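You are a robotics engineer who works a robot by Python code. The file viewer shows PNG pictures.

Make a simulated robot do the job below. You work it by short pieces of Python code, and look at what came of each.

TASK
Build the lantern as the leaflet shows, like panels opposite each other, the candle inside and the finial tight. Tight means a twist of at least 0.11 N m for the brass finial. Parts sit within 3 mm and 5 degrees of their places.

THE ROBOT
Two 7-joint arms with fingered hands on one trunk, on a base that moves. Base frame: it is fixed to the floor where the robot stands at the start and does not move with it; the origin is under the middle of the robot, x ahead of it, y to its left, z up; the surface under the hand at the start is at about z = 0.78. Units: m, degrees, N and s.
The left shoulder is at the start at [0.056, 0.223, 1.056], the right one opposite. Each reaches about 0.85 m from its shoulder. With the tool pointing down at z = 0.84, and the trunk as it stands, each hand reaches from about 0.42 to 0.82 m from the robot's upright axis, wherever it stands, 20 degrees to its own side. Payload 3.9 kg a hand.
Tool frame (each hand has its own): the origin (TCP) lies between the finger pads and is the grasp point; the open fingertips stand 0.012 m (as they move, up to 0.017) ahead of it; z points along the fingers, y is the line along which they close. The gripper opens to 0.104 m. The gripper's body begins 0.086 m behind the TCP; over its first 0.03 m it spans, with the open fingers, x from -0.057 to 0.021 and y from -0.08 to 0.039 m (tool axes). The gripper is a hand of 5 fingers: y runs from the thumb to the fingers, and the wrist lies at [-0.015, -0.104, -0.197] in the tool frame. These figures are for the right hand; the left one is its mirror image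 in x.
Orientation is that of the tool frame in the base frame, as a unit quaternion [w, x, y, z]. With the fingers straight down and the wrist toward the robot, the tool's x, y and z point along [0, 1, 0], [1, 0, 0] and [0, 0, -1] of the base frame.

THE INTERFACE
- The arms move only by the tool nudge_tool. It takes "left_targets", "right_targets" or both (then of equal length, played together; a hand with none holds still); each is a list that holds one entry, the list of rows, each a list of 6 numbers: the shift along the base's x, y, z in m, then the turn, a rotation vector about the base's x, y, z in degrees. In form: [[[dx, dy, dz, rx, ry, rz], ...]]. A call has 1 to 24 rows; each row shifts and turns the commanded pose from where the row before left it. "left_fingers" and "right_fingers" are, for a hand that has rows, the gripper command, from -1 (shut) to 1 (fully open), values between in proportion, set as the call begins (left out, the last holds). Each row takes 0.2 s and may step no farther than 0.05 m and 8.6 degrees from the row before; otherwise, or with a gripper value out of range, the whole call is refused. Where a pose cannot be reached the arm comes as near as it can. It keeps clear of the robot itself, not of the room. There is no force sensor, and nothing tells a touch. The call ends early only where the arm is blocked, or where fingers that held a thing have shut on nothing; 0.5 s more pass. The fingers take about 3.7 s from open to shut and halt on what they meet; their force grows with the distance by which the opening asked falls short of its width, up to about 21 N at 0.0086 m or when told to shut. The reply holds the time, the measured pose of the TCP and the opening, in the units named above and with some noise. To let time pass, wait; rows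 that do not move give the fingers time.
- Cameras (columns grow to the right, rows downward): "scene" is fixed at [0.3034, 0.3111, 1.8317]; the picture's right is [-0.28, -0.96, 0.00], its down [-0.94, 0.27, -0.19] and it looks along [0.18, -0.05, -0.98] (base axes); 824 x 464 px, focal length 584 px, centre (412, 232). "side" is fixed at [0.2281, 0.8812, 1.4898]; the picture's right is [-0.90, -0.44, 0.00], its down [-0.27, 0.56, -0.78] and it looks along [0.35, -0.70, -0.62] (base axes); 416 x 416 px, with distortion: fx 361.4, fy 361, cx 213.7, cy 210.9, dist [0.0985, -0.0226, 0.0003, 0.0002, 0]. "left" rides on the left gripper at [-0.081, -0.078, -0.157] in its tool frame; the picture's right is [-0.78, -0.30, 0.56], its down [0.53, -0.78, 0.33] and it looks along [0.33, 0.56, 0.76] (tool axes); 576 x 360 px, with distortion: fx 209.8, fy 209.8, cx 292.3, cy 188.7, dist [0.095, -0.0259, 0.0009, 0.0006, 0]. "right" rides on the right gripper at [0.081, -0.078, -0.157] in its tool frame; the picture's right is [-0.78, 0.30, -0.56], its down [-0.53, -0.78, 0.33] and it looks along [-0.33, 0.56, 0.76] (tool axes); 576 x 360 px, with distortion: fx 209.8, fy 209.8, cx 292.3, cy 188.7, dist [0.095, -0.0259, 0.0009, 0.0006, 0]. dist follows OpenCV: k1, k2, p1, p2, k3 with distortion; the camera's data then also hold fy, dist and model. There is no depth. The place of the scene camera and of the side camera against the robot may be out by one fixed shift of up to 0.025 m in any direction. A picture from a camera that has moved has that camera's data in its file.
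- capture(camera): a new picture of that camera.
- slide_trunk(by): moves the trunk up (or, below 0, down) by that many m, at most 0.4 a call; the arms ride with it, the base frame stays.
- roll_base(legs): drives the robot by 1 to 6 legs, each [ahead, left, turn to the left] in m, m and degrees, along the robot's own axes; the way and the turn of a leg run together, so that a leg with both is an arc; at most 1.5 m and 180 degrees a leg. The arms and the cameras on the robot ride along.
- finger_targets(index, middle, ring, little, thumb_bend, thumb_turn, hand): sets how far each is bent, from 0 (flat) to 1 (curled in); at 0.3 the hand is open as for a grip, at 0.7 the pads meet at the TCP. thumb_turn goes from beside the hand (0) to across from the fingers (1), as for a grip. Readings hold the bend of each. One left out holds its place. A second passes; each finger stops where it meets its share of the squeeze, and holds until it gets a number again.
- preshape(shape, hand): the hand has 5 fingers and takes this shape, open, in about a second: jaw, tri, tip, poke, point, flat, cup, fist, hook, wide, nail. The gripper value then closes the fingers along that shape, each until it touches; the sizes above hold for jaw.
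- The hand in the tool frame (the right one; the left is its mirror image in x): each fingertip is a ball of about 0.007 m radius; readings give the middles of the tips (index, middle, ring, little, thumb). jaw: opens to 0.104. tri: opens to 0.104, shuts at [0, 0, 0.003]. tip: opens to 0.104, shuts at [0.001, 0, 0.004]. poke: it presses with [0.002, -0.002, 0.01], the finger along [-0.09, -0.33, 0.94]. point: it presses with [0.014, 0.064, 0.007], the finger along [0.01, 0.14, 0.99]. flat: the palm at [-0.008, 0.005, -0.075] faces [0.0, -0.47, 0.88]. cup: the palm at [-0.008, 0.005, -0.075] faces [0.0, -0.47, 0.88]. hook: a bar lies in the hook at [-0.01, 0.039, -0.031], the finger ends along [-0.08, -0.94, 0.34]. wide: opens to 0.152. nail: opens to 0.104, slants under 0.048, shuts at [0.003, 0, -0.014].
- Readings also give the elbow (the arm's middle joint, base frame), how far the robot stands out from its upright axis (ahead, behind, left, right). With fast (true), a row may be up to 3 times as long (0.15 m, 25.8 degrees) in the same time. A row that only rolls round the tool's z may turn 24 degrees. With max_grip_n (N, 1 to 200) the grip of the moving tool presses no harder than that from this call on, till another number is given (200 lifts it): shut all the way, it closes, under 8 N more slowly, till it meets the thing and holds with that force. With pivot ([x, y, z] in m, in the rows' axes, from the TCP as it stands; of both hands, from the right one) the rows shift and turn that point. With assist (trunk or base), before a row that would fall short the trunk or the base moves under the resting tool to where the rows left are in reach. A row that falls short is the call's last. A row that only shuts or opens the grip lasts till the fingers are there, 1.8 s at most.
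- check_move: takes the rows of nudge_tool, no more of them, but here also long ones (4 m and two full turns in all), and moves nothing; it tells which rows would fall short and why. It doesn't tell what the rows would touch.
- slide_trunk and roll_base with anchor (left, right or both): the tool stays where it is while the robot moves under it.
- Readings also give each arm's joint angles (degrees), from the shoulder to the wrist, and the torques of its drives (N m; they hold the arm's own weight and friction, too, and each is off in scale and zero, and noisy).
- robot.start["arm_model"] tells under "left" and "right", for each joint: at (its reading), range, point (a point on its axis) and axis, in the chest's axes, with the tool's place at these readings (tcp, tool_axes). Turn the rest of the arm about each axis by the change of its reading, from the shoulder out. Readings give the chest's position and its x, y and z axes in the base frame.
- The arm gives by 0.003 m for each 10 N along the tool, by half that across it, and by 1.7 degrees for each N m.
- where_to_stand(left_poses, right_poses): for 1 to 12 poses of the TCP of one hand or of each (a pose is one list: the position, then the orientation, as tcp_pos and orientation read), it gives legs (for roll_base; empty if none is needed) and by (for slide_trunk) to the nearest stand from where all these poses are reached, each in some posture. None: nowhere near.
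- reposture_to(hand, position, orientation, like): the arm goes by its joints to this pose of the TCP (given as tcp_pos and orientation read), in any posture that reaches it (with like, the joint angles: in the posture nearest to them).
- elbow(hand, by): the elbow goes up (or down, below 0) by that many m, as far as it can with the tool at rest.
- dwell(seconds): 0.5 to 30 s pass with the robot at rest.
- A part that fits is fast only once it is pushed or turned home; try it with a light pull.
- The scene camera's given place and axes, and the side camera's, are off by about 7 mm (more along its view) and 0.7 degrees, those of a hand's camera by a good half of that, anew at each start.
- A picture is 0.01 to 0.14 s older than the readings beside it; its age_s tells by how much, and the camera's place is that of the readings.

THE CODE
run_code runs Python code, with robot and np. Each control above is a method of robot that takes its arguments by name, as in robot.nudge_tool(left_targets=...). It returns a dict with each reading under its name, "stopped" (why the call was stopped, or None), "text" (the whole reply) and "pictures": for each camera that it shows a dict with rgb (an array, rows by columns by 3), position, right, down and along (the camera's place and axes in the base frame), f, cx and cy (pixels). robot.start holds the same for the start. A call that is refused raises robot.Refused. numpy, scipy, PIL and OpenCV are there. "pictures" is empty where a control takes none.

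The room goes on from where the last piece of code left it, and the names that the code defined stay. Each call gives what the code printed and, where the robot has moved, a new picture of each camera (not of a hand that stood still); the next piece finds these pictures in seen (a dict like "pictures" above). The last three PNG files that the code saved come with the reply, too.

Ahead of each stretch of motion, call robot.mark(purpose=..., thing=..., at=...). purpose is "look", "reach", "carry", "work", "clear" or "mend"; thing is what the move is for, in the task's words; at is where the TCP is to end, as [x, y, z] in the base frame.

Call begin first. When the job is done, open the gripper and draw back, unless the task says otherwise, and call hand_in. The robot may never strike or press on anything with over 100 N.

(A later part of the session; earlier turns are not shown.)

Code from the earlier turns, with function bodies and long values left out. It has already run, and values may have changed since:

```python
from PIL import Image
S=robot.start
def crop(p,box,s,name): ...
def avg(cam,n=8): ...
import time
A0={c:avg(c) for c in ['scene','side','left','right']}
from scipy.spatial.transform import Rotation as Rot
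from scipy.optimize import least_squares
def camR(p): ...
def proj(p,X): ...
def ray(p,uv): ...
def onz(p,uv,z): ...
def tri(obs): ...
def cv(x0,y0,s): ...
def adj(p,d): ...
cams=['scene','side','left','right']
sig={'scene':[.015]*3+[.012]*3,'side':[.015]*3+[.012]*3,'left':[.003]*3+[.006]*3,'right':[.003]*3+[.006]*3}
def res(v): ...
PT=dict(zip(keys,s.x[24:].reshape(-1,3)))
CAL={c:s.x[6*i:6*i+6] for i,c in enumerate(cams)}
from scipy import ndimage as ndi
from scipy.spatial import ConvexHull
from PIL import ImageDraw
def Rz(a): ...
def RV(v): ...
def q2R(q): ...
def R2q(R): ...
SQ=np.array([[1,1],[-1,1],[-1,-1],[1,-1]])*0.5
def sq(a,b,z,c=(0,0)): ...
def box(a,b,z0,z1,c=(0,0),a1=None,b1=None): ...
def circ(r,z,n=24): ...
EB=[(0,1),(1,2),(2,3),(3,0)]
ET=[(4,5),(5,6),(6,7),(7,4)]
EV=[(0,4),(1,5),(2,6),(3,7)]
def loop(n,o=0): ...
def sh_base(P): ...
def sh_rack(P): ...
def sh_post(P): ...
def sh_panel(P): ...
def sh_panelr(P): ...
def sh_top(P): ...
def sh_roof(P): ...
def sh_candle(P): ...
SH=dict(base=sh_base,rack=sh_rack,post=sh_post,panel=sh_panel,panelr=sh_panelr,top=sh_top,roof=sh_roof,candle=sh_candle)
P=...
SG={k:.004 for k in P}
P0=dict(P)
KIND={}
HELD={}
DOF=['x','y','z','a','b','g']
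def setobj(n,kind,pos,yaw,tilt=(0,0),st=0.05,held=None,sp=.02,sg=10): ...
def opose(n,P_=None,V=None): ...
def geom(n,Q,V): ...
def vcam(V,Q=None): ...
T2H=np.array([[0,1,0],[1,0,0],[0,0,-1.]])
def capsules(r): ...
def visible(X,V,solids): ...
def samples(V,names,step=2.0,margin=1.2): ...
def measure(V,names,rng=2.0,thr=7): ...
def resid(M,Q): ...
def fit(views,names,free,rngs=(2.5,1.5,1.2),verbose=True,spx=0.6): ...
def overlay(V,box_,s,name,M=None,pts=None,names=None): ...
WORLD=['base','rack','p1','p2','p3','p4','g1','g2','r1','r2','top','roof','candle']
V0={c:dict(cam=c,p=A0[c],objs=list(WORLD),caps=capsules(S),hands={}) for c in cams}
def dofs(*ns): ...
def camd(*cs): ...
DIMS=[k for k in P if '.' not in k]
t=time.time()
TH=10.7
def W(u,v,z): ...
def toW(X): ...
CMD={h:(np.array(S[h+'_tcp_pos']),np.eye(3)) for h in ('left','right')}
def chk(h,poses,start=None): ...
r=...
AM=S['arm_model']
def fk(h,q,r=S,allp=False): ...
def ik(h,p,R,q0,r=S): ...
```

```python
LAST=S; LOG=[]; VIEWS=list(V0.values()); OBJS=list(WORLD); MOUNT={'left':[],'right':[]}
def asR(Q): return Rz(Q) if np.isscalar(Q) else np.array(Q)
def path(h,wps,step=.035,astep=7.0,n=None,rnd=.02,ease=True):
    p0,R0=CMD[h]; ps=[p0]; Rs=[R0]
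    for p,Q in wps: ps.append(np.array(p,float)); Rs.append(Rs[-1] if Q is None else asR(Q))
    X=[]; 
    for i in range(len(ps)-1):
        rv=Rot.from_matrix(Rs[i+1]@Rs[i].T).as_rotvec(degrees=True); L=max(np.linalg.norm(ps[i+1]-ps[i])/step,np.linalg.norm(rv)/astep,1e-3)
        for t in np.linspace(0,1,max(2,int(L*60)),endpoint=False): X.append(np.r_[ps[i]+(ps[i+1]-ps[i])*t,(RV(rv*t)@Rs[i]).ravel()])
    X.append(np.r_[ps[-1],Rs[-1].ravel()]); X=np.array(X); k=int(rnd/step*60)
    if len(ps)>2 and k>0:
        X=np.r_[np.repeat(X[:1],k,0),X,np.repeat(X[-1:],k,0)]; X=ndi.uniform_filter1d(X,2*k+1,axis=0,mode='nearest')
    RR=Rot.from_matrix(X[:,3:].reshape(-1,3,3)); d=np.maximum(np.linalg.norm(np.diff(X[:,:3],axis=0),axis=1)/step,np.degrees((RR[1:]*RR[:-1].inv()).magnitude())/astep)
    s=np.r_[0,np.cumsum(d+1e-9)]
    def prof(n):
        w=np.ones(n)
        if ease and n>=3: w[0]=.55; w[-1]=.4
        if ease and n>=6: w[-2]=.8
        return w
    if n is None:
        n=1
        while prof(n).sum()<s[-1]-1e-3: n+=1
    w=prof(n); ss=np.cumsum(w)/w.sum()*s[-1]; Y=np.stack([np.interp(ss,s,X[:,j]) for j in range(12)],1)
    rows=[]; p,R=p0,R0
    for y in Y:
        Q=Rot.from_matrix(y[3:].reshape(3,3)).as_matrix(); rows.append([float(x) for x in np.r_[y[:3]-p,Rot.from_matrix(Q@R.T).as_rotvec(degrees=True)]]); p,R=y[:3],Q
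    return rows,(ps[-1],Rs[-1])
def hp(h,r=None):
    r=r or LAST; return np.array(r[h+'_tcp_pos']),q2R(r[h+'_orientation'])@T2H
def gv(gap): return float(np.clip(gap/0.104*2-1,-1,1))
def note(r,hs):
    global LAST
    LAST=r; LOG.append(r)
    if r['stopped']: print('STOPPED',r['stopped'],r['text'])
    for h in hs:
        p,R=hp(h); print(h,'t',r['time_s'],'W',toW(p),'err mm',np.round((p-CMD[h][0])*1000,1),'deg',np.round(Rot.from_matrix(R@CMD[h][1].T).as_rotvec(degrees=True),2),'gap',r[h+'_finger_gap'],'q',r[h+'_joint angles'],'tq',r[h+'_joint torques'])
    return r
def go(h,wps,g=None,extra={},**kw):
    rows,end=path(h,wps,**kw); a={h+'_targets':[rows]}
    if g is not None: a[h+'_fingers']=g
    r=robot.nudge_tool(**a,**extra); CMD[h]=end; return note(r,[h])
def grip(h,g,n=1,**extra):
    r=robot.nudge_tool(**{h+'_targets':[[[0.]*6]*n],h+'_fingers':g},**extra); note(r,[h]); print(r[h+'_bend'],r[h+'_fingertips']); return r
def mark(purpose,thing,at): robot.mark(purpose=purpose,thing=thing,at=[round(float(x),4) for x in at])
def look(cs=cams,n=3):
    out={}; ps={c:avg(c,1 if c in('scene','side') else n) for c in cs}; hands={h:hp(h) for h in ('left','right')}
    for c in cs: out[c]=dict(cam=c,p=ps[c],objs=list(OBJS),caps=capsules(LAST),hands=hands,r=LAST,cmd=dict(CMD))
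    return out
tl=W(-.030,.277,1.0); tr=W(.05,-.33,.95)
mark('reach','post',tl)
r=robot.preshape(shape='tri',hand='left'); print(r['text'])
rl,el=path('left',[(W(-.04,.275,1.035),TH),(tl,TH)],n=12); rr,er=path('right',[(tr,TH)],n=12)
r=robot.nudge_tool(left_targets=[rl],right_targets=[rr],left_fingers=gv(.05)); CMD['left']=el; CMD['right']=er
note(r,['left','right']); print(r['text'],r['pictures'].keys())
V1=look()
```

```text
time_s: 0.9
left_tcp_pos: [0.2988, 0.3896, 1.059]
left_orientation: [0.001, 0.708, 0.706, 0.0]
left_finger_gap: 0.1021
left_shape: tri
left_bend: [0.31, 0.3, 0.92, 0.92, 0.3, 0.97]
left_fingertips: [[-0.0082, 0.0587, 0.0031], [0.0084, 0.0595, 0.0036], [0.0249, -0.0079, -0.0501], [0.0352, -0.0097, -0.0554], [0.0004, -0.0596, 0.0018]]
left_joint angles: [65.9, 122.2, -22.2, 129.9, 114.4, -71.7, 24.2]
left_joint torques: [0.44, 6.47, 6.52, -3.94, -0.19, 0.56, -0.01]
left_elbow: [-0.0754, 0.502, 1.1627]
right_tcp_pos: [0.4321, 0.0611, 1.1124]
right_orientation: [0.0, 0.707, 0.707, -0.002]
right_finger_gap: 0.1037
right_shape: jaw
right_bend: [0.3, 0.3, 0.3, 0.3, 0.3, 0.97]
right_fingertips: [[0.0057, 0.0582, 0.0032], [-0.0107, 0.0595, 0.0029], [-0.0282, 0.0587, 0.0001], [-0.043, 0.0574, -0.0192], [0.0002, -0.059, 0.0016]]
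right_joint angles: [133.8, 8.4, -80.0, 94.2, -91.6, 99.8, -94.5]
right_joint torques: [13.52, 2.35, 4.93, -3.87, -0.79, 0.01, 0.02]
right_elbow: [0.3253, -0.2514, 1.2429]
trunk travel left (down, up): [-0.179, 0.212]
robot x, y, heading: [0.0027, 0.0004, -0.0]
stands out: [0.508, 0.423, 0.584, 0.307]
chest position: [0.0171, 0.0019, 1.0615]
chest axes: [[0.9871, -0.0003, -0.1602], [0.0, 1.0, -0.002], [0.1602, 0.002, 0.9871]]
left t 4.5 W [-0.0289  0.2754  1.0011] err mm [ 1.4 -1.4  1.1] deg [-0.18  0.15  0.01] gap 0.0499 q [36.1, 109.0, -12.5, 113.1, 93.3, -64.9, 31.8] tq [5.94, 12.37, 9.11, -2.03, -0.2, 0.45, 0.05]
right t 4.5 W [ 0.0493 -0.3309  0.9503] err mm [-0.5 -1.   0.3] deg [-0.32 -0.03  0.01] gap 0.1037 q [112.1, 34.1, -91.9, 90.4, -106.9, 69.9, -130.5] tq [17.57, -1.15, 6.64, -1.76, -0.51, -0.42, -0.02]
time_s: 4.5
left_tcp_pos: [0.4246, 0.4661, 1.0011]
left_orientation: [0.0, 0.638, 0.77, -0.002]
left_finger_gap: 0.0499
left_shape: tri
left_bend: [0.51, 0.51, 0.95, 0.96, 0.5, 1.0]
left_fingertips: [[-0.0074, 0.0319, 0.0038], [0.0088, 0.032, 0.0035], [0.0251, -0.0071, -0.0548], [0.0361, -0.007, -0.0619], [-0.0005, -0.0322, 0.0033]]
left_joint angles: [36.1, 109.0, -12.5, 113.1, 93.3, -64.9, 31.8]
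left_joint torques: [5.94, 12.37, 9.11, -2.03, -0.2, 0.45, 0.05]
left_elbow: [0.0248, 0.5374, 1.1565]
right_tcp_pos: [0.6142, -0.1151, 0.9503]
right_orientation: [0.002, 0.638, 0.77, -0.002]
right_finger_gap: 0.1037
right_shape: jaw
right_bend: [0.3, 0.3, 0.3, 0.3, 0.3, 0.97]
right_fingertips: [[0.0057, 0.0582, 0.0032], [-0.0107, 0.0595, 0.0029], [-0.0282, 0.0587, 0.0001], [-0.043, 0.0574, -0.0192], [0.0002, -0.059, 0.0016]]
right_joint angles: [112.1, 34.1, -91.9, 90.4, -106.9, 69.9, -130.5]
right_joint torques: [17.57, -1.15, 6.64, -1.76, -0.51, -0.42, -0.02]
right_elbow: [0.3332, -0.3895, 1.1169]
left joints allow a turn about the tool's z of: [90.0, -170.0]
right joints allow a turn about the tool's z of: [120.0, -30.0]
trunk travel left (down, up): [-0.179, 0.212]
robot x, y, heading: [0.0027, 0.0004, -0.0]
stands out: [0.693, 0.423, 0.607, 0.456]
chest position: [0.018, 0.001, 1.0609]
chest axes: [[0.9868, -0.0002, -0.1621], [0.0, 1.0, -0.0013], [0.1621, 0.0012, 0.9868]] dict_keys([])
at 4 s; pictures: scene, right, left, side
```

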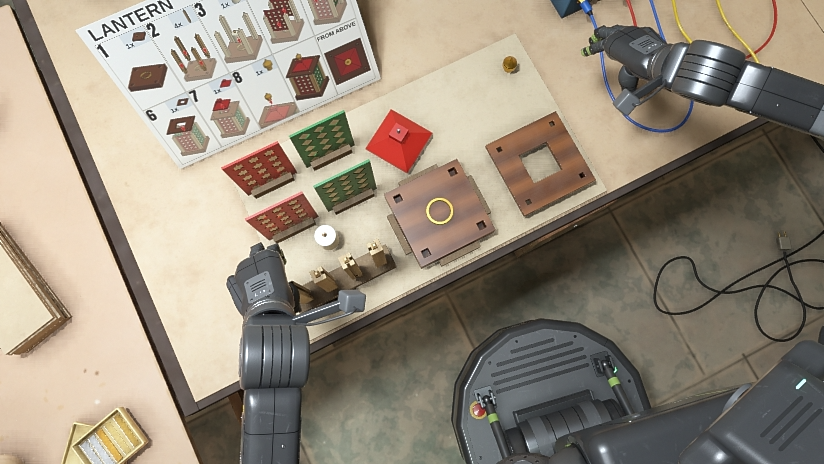

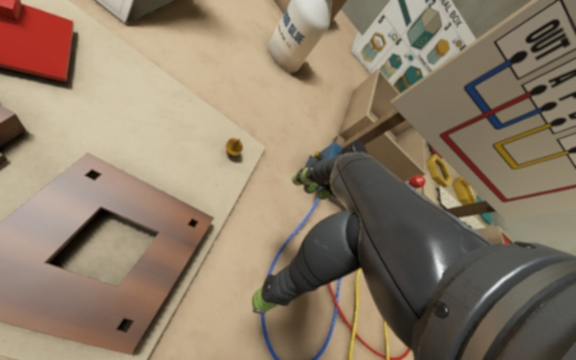

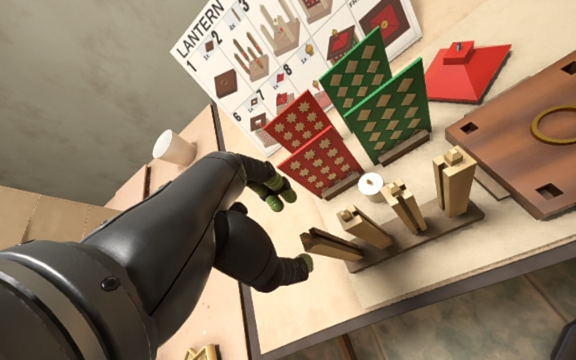

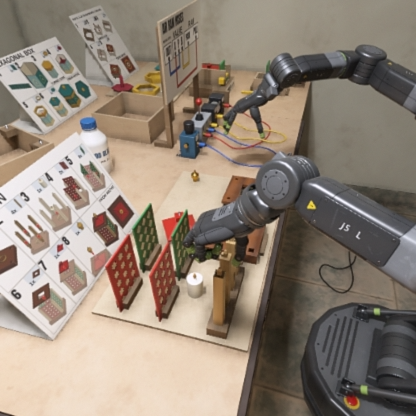

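```python
for c in cams: V0[c]['r']=S; V0[c]['hands']={h:hp(h,S) for h in ('left','right')}
def mountof(V):
    h=V['cam']; p,R=V['hands'][h]; c=V['p']; return R.T@(c['position']-p), Rot.from_matrix(R.T@camR(c).T).as_rotvec(degrees=True)
for V in (V0,V1):
    for h in ('left','right'): print(h,mountof(V[h]))
VIEWS+=list(V1.values())
M=fit(VIEWS,WORLD,dofs(*WORLD)+DIMS+camd(*cams),rngs=(4,3,2,1.5,1.2,1.2))
def rep(M):
    d={}
    for m,e in zip(M,resid(M,P)): d.setdefault((m['V']['cam'],m['V']['r']['time_s']),[]).append(e)
    print({k:round(float(np.median(np.abs(np.concatenate(v)))),3) for k,v in d.items()})
rep(M)
def tipsW(V,h):
    p,R=V['hands'][h]; return [p+R@T2H@np.array(t) for t in V['r'][h+'_fingertips']]
overlay(V1['left'],(240,130,500,290),6,'a.png',pts=tipsW(V1['left'],'left')); crop(V1['left']['p'],(240,130,500,290),6,'b.png'); overlay(V1['right'],(0,0,330,360),3.5,'c.png')
```

```text
left (array([-0.0766, -0.081 ,  0.1562]), array([-71.9263, 119.649 ,   0.1336]))
right (array([-0.0788,  0.0818,  0.1574]), array([-144.8776,   86.8118,  -62.1591]))
left (array([-0.078 , -0.0821,  0.1565]), array([-71.7358, 119.5571,   0.1361]))
right (array([-0.078 ,  0.0815,  0.1564]), array([-144.8967,   86.6836,  -62.1177]))
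n 6325 med|e| 0.097
base x=503.04(0.97) y=200.10(0.86) z=812.46(1.98) a=-0.02(0.05) b=-0.02(0.05) g=10.61(0.06)
rack x=435.11(0.85) y=399.04(0.77) z=805.88(2.00) a=0.00(0.05) b=0.00(0.05) g=10.72(0.08)
p1 x=421.44(0.84) y=469.82(0.75) z=955.96(2.01) a=0.05(0.12) b=-0.11(0.12) g=10.96(0.53)
p2 x=430.27(0.88) y=422.38(0.76) z=956.22(2.04) a=0.09(0.12) b=-0.09(0.14) g=12.17(0.72)
p3 x=438.97(0.92) y=375.35(0.78) z=956.34(2.06) a=-0.07(0.10) b=-0.12(0.15) g=11.35(0.73)
p4 x=447.85(0.92) y=328.10(0.80) z=956.69(1.99) a=0.01(0.07) b=-0.12(0.09) g=10.42(0.38)
g1 x=583.14(0.94) y=347.41(0.79) z=932.19(1.98) a=0.01(0.05) b=2.07(0.17) g=10.52(0.14)
g2 x=676.22(1.05) y=364.90(0.80) z=933.09(2.17) a=0.00(0.05) b=1.64(0.32) g=10.56(0.18)
r1 x=560.98(0.89) y=465.50(0.76) z=932.31(1.99) a=0.01(0.05) b=1.93(0.23) g=10.59(0.15)
r2 x=654.19(1.03) y=482.94(0.77) z=932.93(2.28) a=0.01(0.05) b=1.73(0.33) g=10.58(0.18)
top x=541.31(1.05) y=-5.74(0.94) z=809.58(1.97) a=0.00(0.05) b=-0.00(0.05) g=10.68(0.07)
roof x=658.41(0.94) y=232.14(0.82) z=797.70(1.97) a=0.01(0.05) b=0.01(0.05) g=42.86(0.12)
candle x=514.28(0.89) y=408.11(0.77) z=832.10(2.01) a=-0.00(0.05) b=-0.00(0.05) g=0.00(0.01)
dims bs=149.91(0.16) bt=24.00(4.00) hp=111.95(0.15) hs=14.13(0.15) ra=44.19(0.15) rb=189.99(0.31) rt=22.42(0.41) pw=19.61(0.06) pl=149.40(0.66) nt=4.29(0.09) nw=100.16(0.14) nh=148.00(4.00) ts=149.59(0.15) tt=10.00(4.00) tc=59.74(0.12) th=8.81(0.19) fs=92.20(0.14) fh=30.58(0.27) fk=26.13(0.20) fh2=44.30(0.23) cr=19.07(0.11) ch=50.00(4.00)
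scene 0=-0.64(1.41) 1=13.64(1.66) 2=-11.68(2.01) 3=-0.57(1.17) 4=1.72(1.11) 5=1.17(0.77)
side 0=2.58(1.28) 1=16.39(2.04) 2=-0.41(1.65) 3=0.17(1.37) 4=-6.75(1.17) 5=3.30(1.50)
left 0=4.14(1.29) 1=0.23(1.06) 2=-1.95(1.57) 3=-0.41(0.81) 4=2.77(0.87) 5=-0.84(0.75)
right 0=-0.24(1.48) 1=-1.30(1.24) 2=-0.76(1.70) 3=-1.62(0.88) 4=2.68(1.08) 5=3.71(0.97)
{('scene', 0.0): 0.077, ('side', 0.0): 0.119, ('left', 0.0): 0.098, ('right', 0.0): 0.123, ('scene', 4.5): 0.077, ('side', 4.5): 0.118, ('left', 4.5): 0.098, ('right', 4.5): 0.12}
at 4 s; pictures: a.png, b.png, c.png
```

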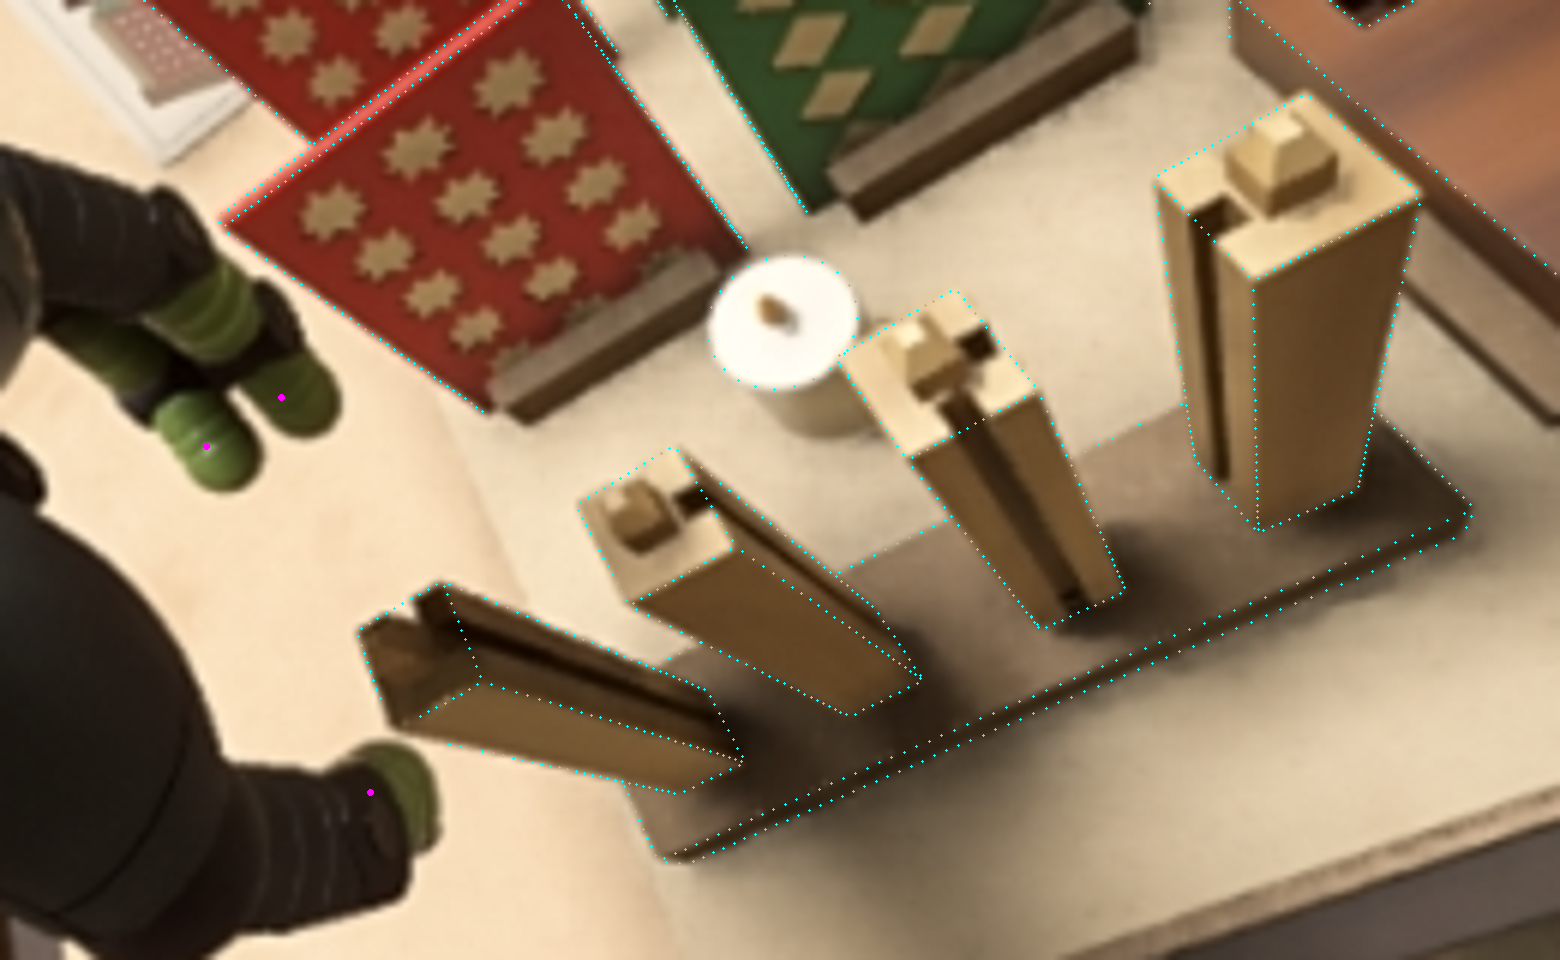

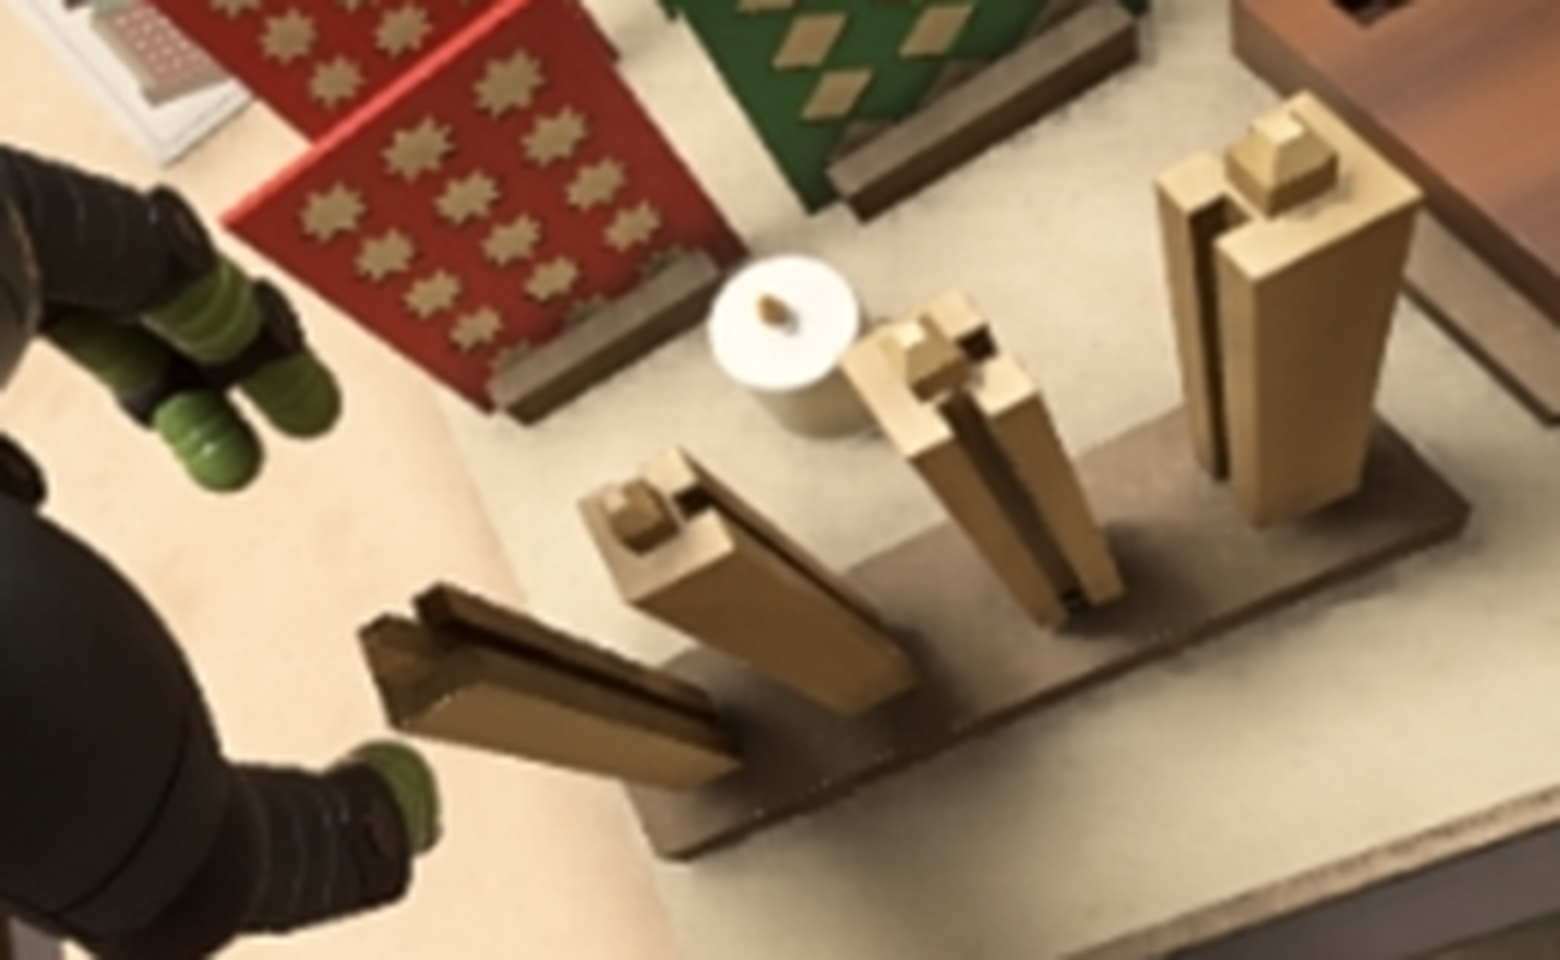

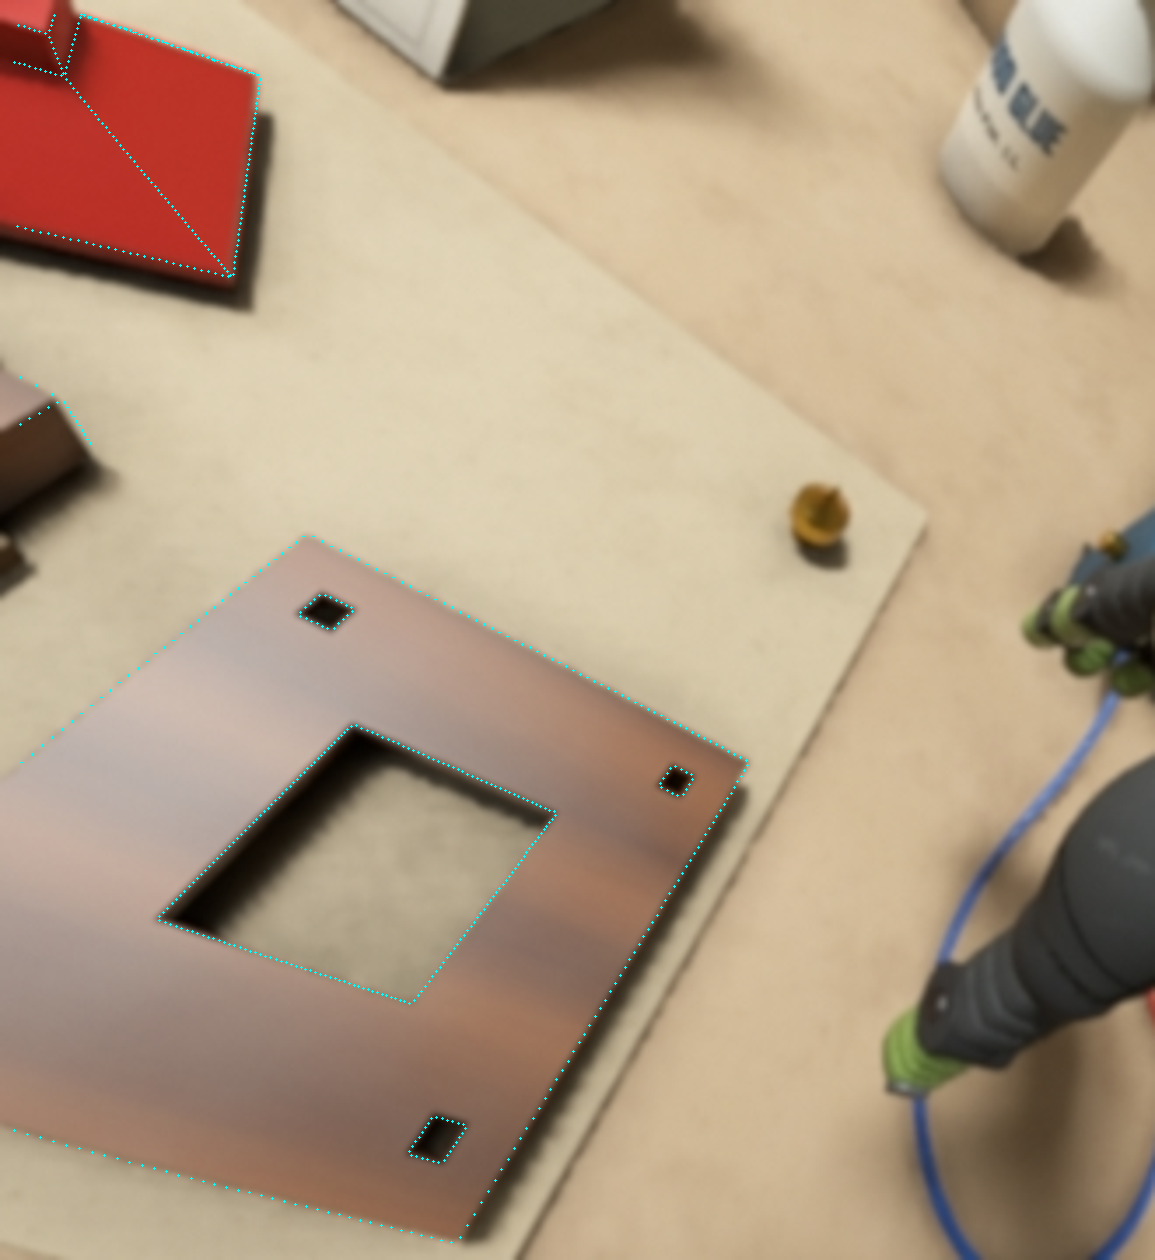

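```python
MIR=np.diag([1,-1,1.])
Ra=camR(V0['left']['p']).T; Rb=MIR@camR(V0['right']['p']).T@np.diag([-1,1,1.])
Rm=Rot.from_matrix([Ra,Rb]).mean().as_matrix()
MR={'left':Rm,'right':MIR@Rm@np.diag([-1,1,1.])}; MP={'left':np.array([-.0779,-.0813,.1567]),'right':np.array([-.0779,.0813,.1567])}
def hpc(h,p):
    R=camR(p).T@MR[h].T; return p['position']-R@MP[h],R
def rv(R): return Rot.from_matrix(R).as_rotvec(degrees=True)
for V in (V0,V1):
    hs={h:hpc(h,V[h]['p']) for h in ('left','right')}
    for c in V: V[c]['hands']=hs
for h in ('left','right'):
    p0,R0=V0[h]['hands'][h]; off=p0-np.array(S[h+'_tcp_pos']); CMD[h]=(CMD[h][0]+off,CMD[h][1])
    p,R=V1[h]['hands'][h]; print(h,off,rv(R0),'now err',p-CMD[h][0],rv(R@CMD[h][1].T))
def look(cs=cams,n=3,h='left'):
    out={}; ps={c:avg(c,1 if c in('scene','side') else n) for c in cs}; hands={k:(hpc(k,ps[k]) if k in ps else hp(k)) for k in ('left','right')}
    for c in cs: out[c]=dict(cam=c,p=ps[c],objs=list(OBJS),caps=capsules(LAST),hands=hands,r=LAST,cmd=dict(CMD))
    p,R=hands[h]; Z=Rz(P['base.g']).T; print(' true',h,toW(p),'err(W) mm',np.round(Z@(p-CMD[h][0])*1000,2),'deg',np.round(Z@rv(R@CMD[h][1].T),2))
    return out
TH=10.65
g=opose('p1')[0]+Rz(TH)@[0,-.0005,-.023]
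mark('reach','post',g)
go('left',[(g,TH)],step=.025)
V2=look()
crop(V2['left']['p'],(220,130,400,290),7,'a.png'); overlay(V2['left'],(220,130,400,290),7,'b.png',pts=tipsW(V2['left'],'left')); crop(V2['side']['p'],(170,200,290,340),7,'c.png')
```

```text
left [ 0.0011  0.0005 -0.0005] [-0.0138 -0.0161  0.0136] now err [ 0.0005 -0.0022  0.0017] [-0.0449  0.0176  0.1039]
right [-0.0007  0.0007  0.0007] [-0.0138  0.0161  0.0136] now err [ 0.0003 -0.001  -0.0007] [-0.211  -0.0788  0.118 ]
left t 5.6 W [-0.0314  0.2785  0.936 ] err mm [-0.6 -1.2  3. ] deg [-0.18  0.15  0.06] gap 0.0499 q [40.1, 109.0, -27.8, 117.7, 85.9, -54.6, 35.8] tq [6.6, 12.33, 8.82, -1.56, -0.29, 0.57, 0.05]
 true left [-0.0313  0.2786  0.9356] err(W) mm [-0.79 -1.02  2.64] deg [-0.17  0.04  0.16]
at 6 s; pictures: scene, left, side, a.png, b.png, c.png
```

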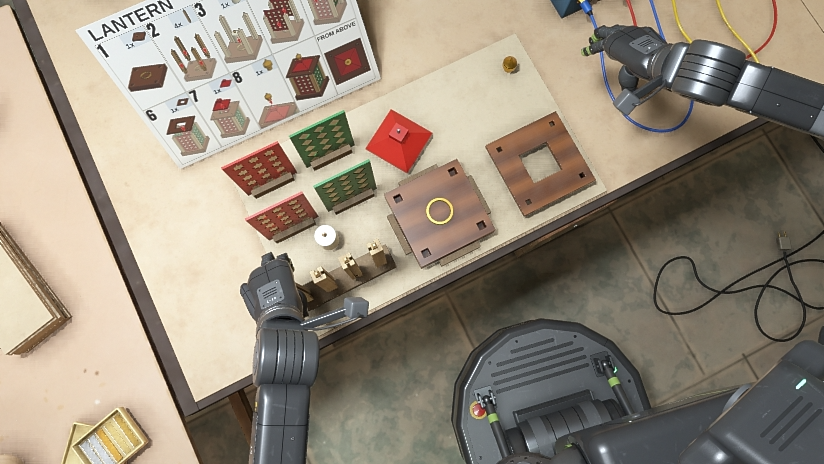

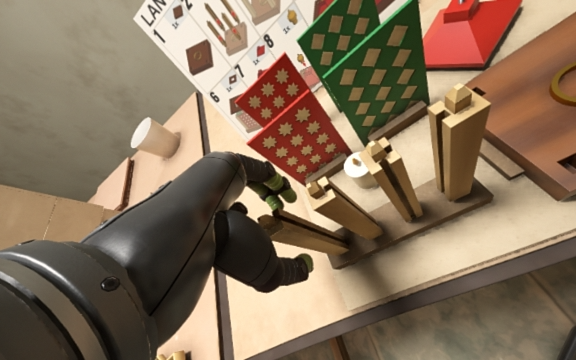

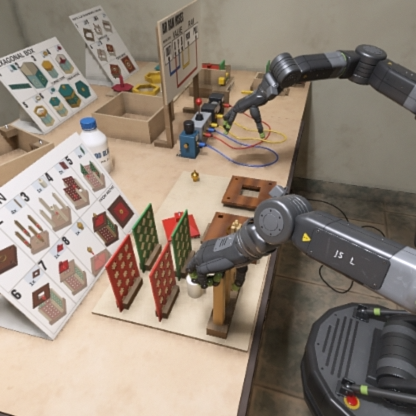

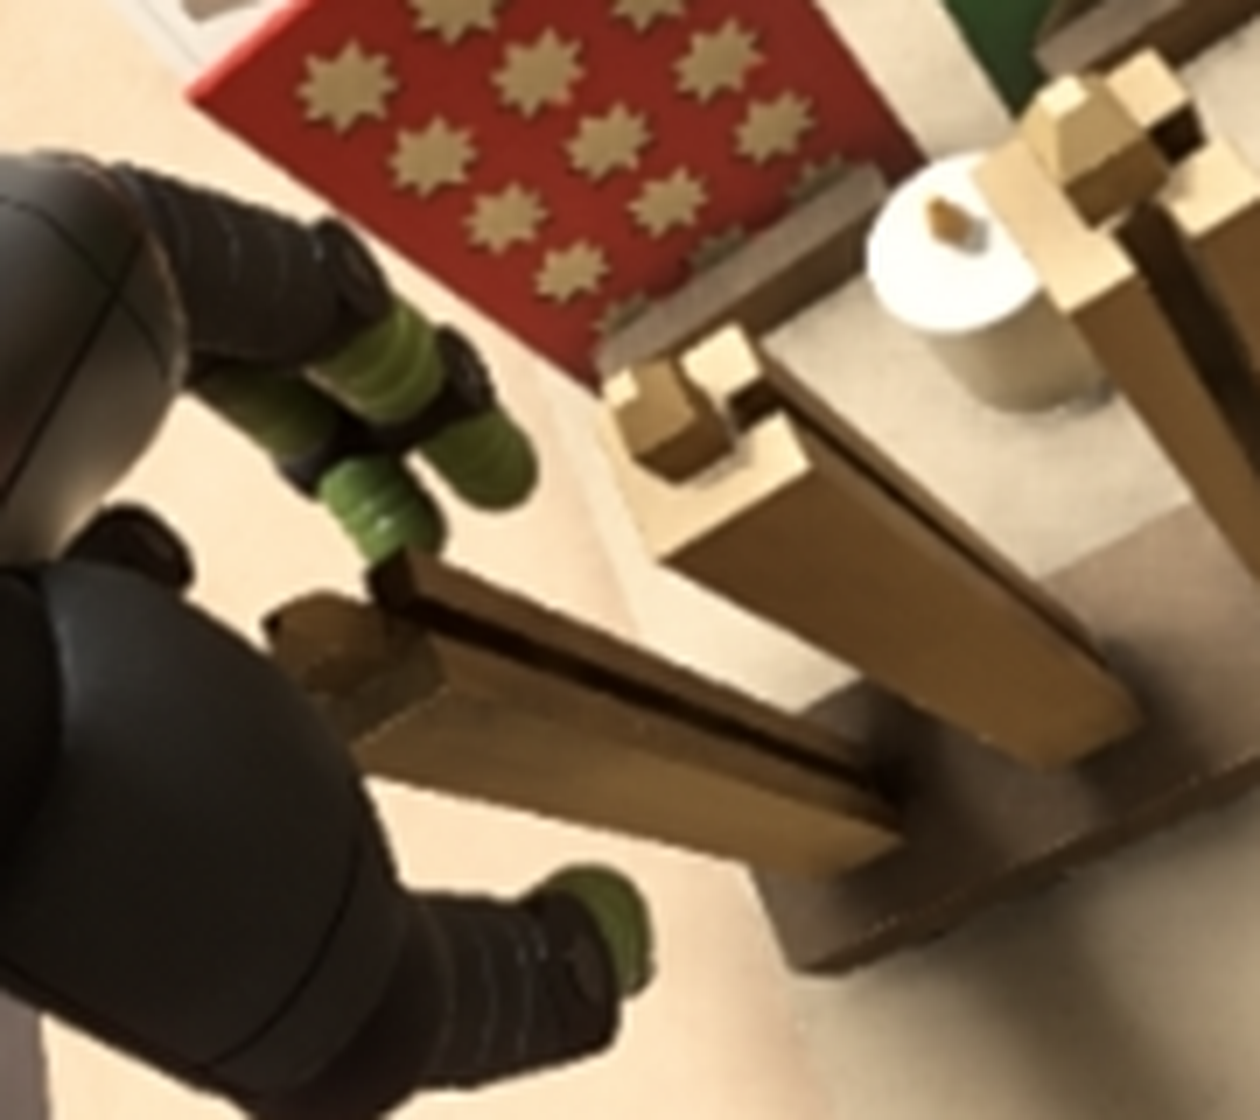

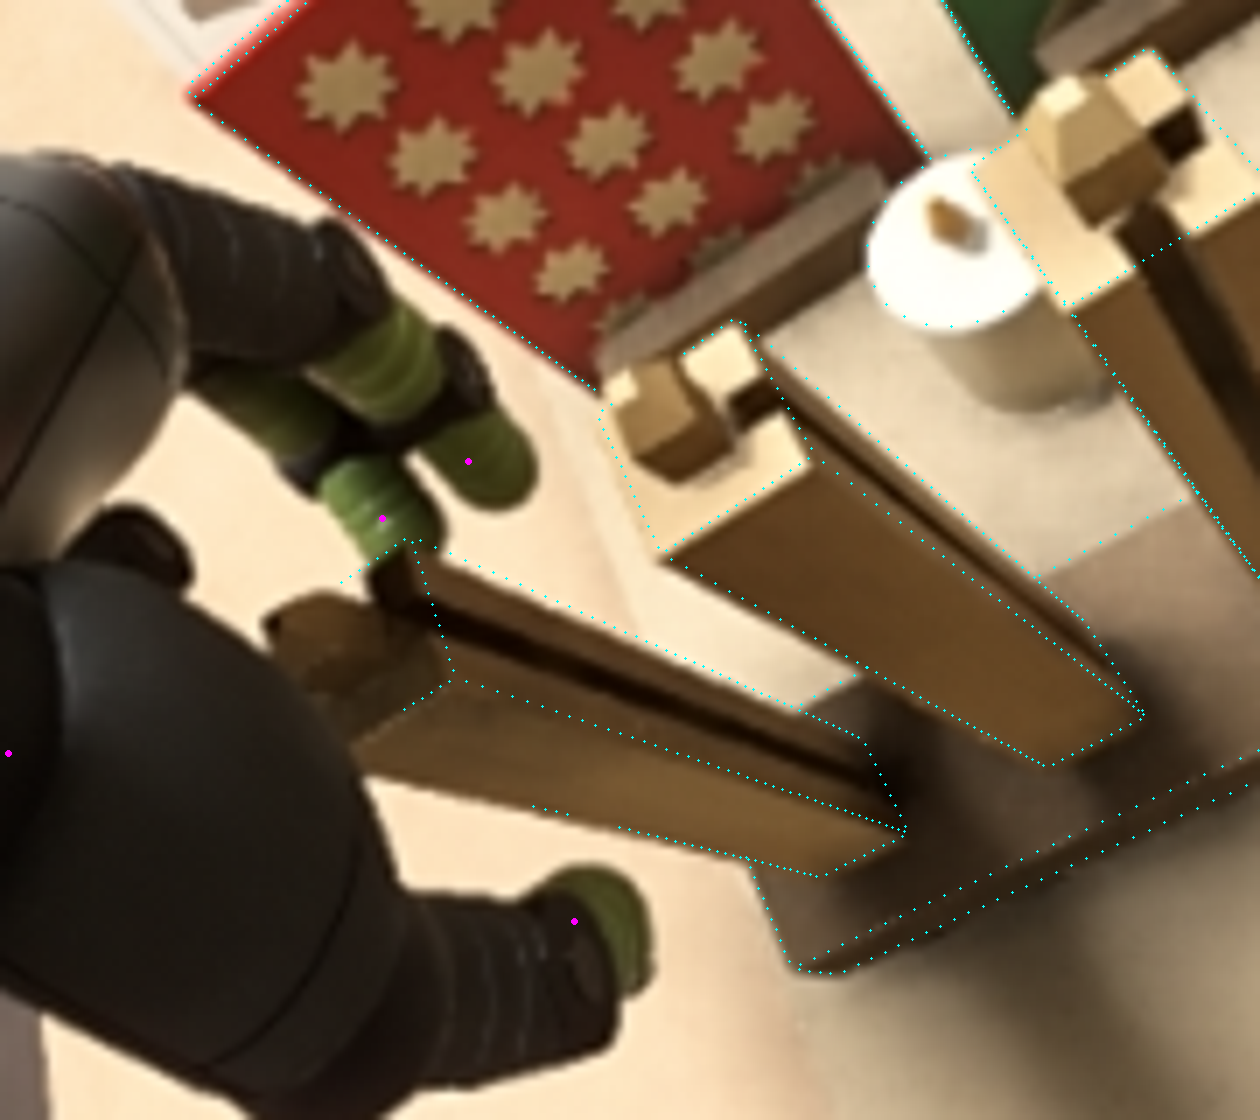

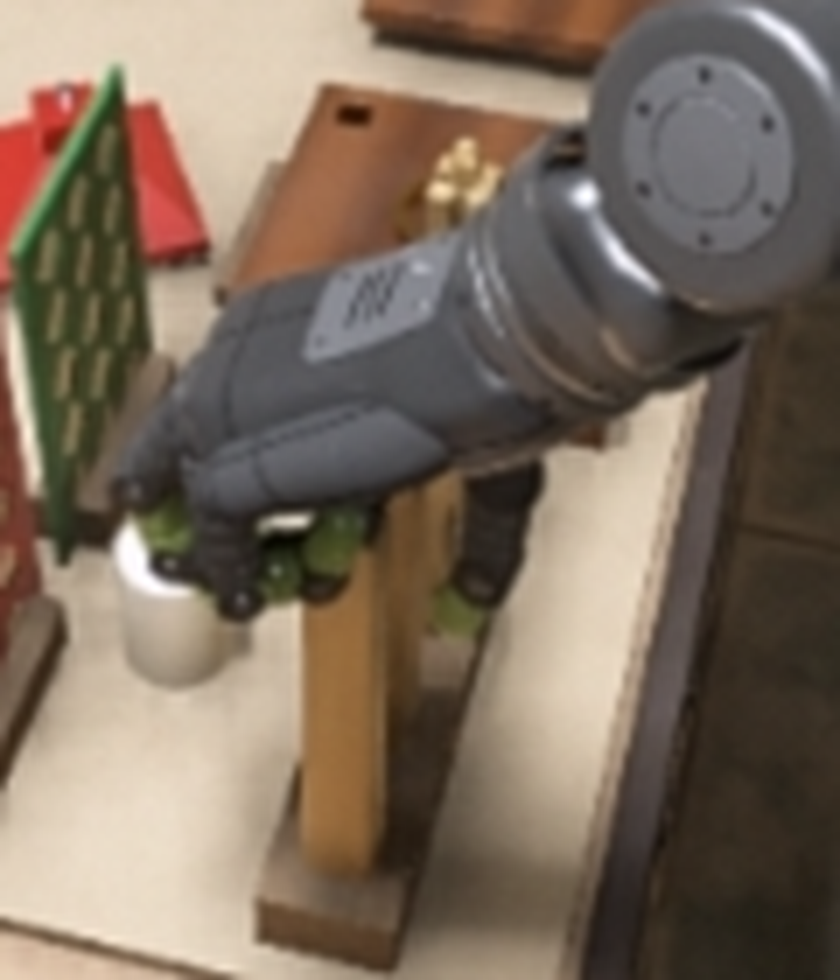

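```python
VIEWS+=[V2['left']]
M=fit(VIEWS,WORLD,dofs(*WORLD)+DIMS+camd(*cams),rngs=(2,1.5,1.2,1.2)); rep(M)
p,R=V2['left']['hands']['left']; t,Q=opose('p1'); gp=t+Q@[0,0,-.024]
d=R.T@(gp-p); print('post in hand frame',d)
corr=R@[d[0],d[1]-.0005,0]; print(corr)
go('left',[(CMD['left'][0]+corr,None)],g=gv(.03),n=2)
grip('left',-1,n=1)
V3=look()
crop(V3['left']['p'],(220,130,400,290),7,'a.png'); overlay(V3['left'],(220,130,400,290),7,'b.png',pts=tipsW(V3['left'],'left')); crop(V3['side']['p'],(170,200,290,340),7,'c.png')
```

```text
n 7863 med|e| 0.128
base x=501.97(0.84) y=202.50(0.77) z=812.69(1.96) a=0.02(0.05) b=-0.01(0.05) g=10.60(0.06)
rack x=434.26(0.75) y=401.09(0.71) z=806.59(1.98) a=0.01(0.05) b=0.00(0.05) g=10.67(0.07)
p1 x=421.13(0.74) y=471.45(0.69) z=956.98(1.99) a=0.24(0.11) b=0.05(0.11) g=11.02(0.50)
p2 x=429.92(0.77) y=424.18(0.69) z=957.06(2.00) a=0.25(0.09) b=0.02(0.12) g=12.00(0.53)
p3 x=438.73(0.80) y=377.15(0.71) z=956.89(2.01) a=0.15(0.06) b=0.01(0.12) g=11.40(0.33)
p4 x=447.41(0.81) y=329.88(0.73) z=957.34(1.96) a=0.16(0.06) b=-0.02(0.07) g=10.34(0.22)
g1 x=582.41(0.81) y=349.30(0.73) z=932.26(1.96) a=0.04(0.04) b=2.09(0.14) g=10.38(0.12)
g2 x=675.55(0.88) y=366.79(0.74) z=932.33(2.07) a=0.02(0.04) b=1.67(0.28) g=10.39(0.18)
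r1 x=560.39(0.76) y=467.37(0.70) z=932.48(1.97) a=0.03(0.05) b=2.07(0.20) g=10.54(0.14)
r2 x=653.64(0.89) y=484.75(0.72) z=932.36(2.23) a=0.03(0.05) b=1.84(0.33) g=10.47(0.18)
top x=540.35(0.93) y=-3.20(0.86) z=808.27(1.96) a=0.01(0.05) b=0.02(0.05) g=10.60(0.07)
roof x=657.15(0.83) y=234.24(0.76) z=797.30(1.96) a=0.02(0.05) b=0.01(0.05) g=42.76(0.11)
candle x=513.51(0.78) y=410.02(0.71) z=832.26(1.99) a=-0.00(0.05) b=-0.00(0.05) g=0.00(0.01)
dims bs=149.43(0.12) bt=24.00(4.00) hp=111.69(0.13) hs=14.08(0.13) ra=44.13(0.14) rb=189.84(0.26) rt=22.45(0.40) pw=19.68(0.04) pl=149.79(0.56) nt=4.33(0.08) nw=100.10(0.11) nh=147.99(4.00) ts=149.56(0.14) tt=10.00(4.00) tc=59.69(0.12) th=8.82(0.18) fs=92.06(0.13) fh=30.59(0.22) fk=25.88(0.17) fh2=44.30(0.20) cr=19.05(0.10) ch=50.00(4.00)
scene 0=-1.99(1.29) 1=11.59(1.45) 2=-10.49(1.98) 3=-3.89(1.05) 4=1.20(1.01) 5=1.87(0.72)
side 0=1.28(1.22) 1=13.98(1.96) 2=-1.17(1.59) 3=-4.04(1.22) 4=-5.54(1.13) 5=2.66(1.43)
left 0=2.81(1.23) 1=-0.52(0.96) 2=-1.09(1.56) 3=-4.49(0.63) 4=2.52(0.56) 5=2.87(0.64)
right 0=-2.85(1.39) 1=-1.94(1.20) 2=-0.77(1.64) 3=-2.89(0.82) 4=1.94(1.01) 5=5.38(0.91)
{('scene', 0.0): 0.091, ('side', 0.0): 0.115, ('left', 0.0): 0.13, ('right', 0.0): 0.135, ('scene', 4.5): 0.091, ('side', 4.5): 0.118, ('left', 4.5): 0.164, ('right', 4.5): 0.15, ('left', 5.6): 0.169}
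post in hand frame [ 0.0008  0.0033 -0.0026]
[ 0.0002  0.0029 -0.    ]
left t 6.5 W [-0.0291  0.2791  0.9354] err mm [ 0.2 -0.7  2.5] deg [-0.18  0.15  0.06] gap 0.0344 q [40.2, 109.1, -28.2, 117.2, 86.2, -54.4, 35.2] tq [6.52, 12.16, 8.91, -1.89, -0.23, 0.48, -0.01]
left t 8.1 W [-0.0292  0.279   0.9352] err mm [ 0.2 -0.8  2.3] deg [-0.18  0.15  0.06] gap 0.0142 q [40.2, 109.1, -28.2, 117.3, 86.2, -54.3, 35.2] tq [6.59, 12.15, 9.17, -1.93, -0.21, 0.51, 0.03]
[0.65, 0.66, 0.99, 0.99, 0.63, 1.0] [[-0.0083, 0.0128, 0.0035], [0.0087, 0.0127, 0.0046], [0.0253, -0.0075, -0.0614], [0.0361, -0.0078, -0.0667], [-0.0015, -0.0164, 0.0022]]
 true left [-0.029   0.2792  0.9355] err(W) mm [ 0.25 -0.7   2.58] deg [-0.08  0.04  0.2 ]
at 8 s; pictures: scene, left, side, a.png, b.png, c.png
```

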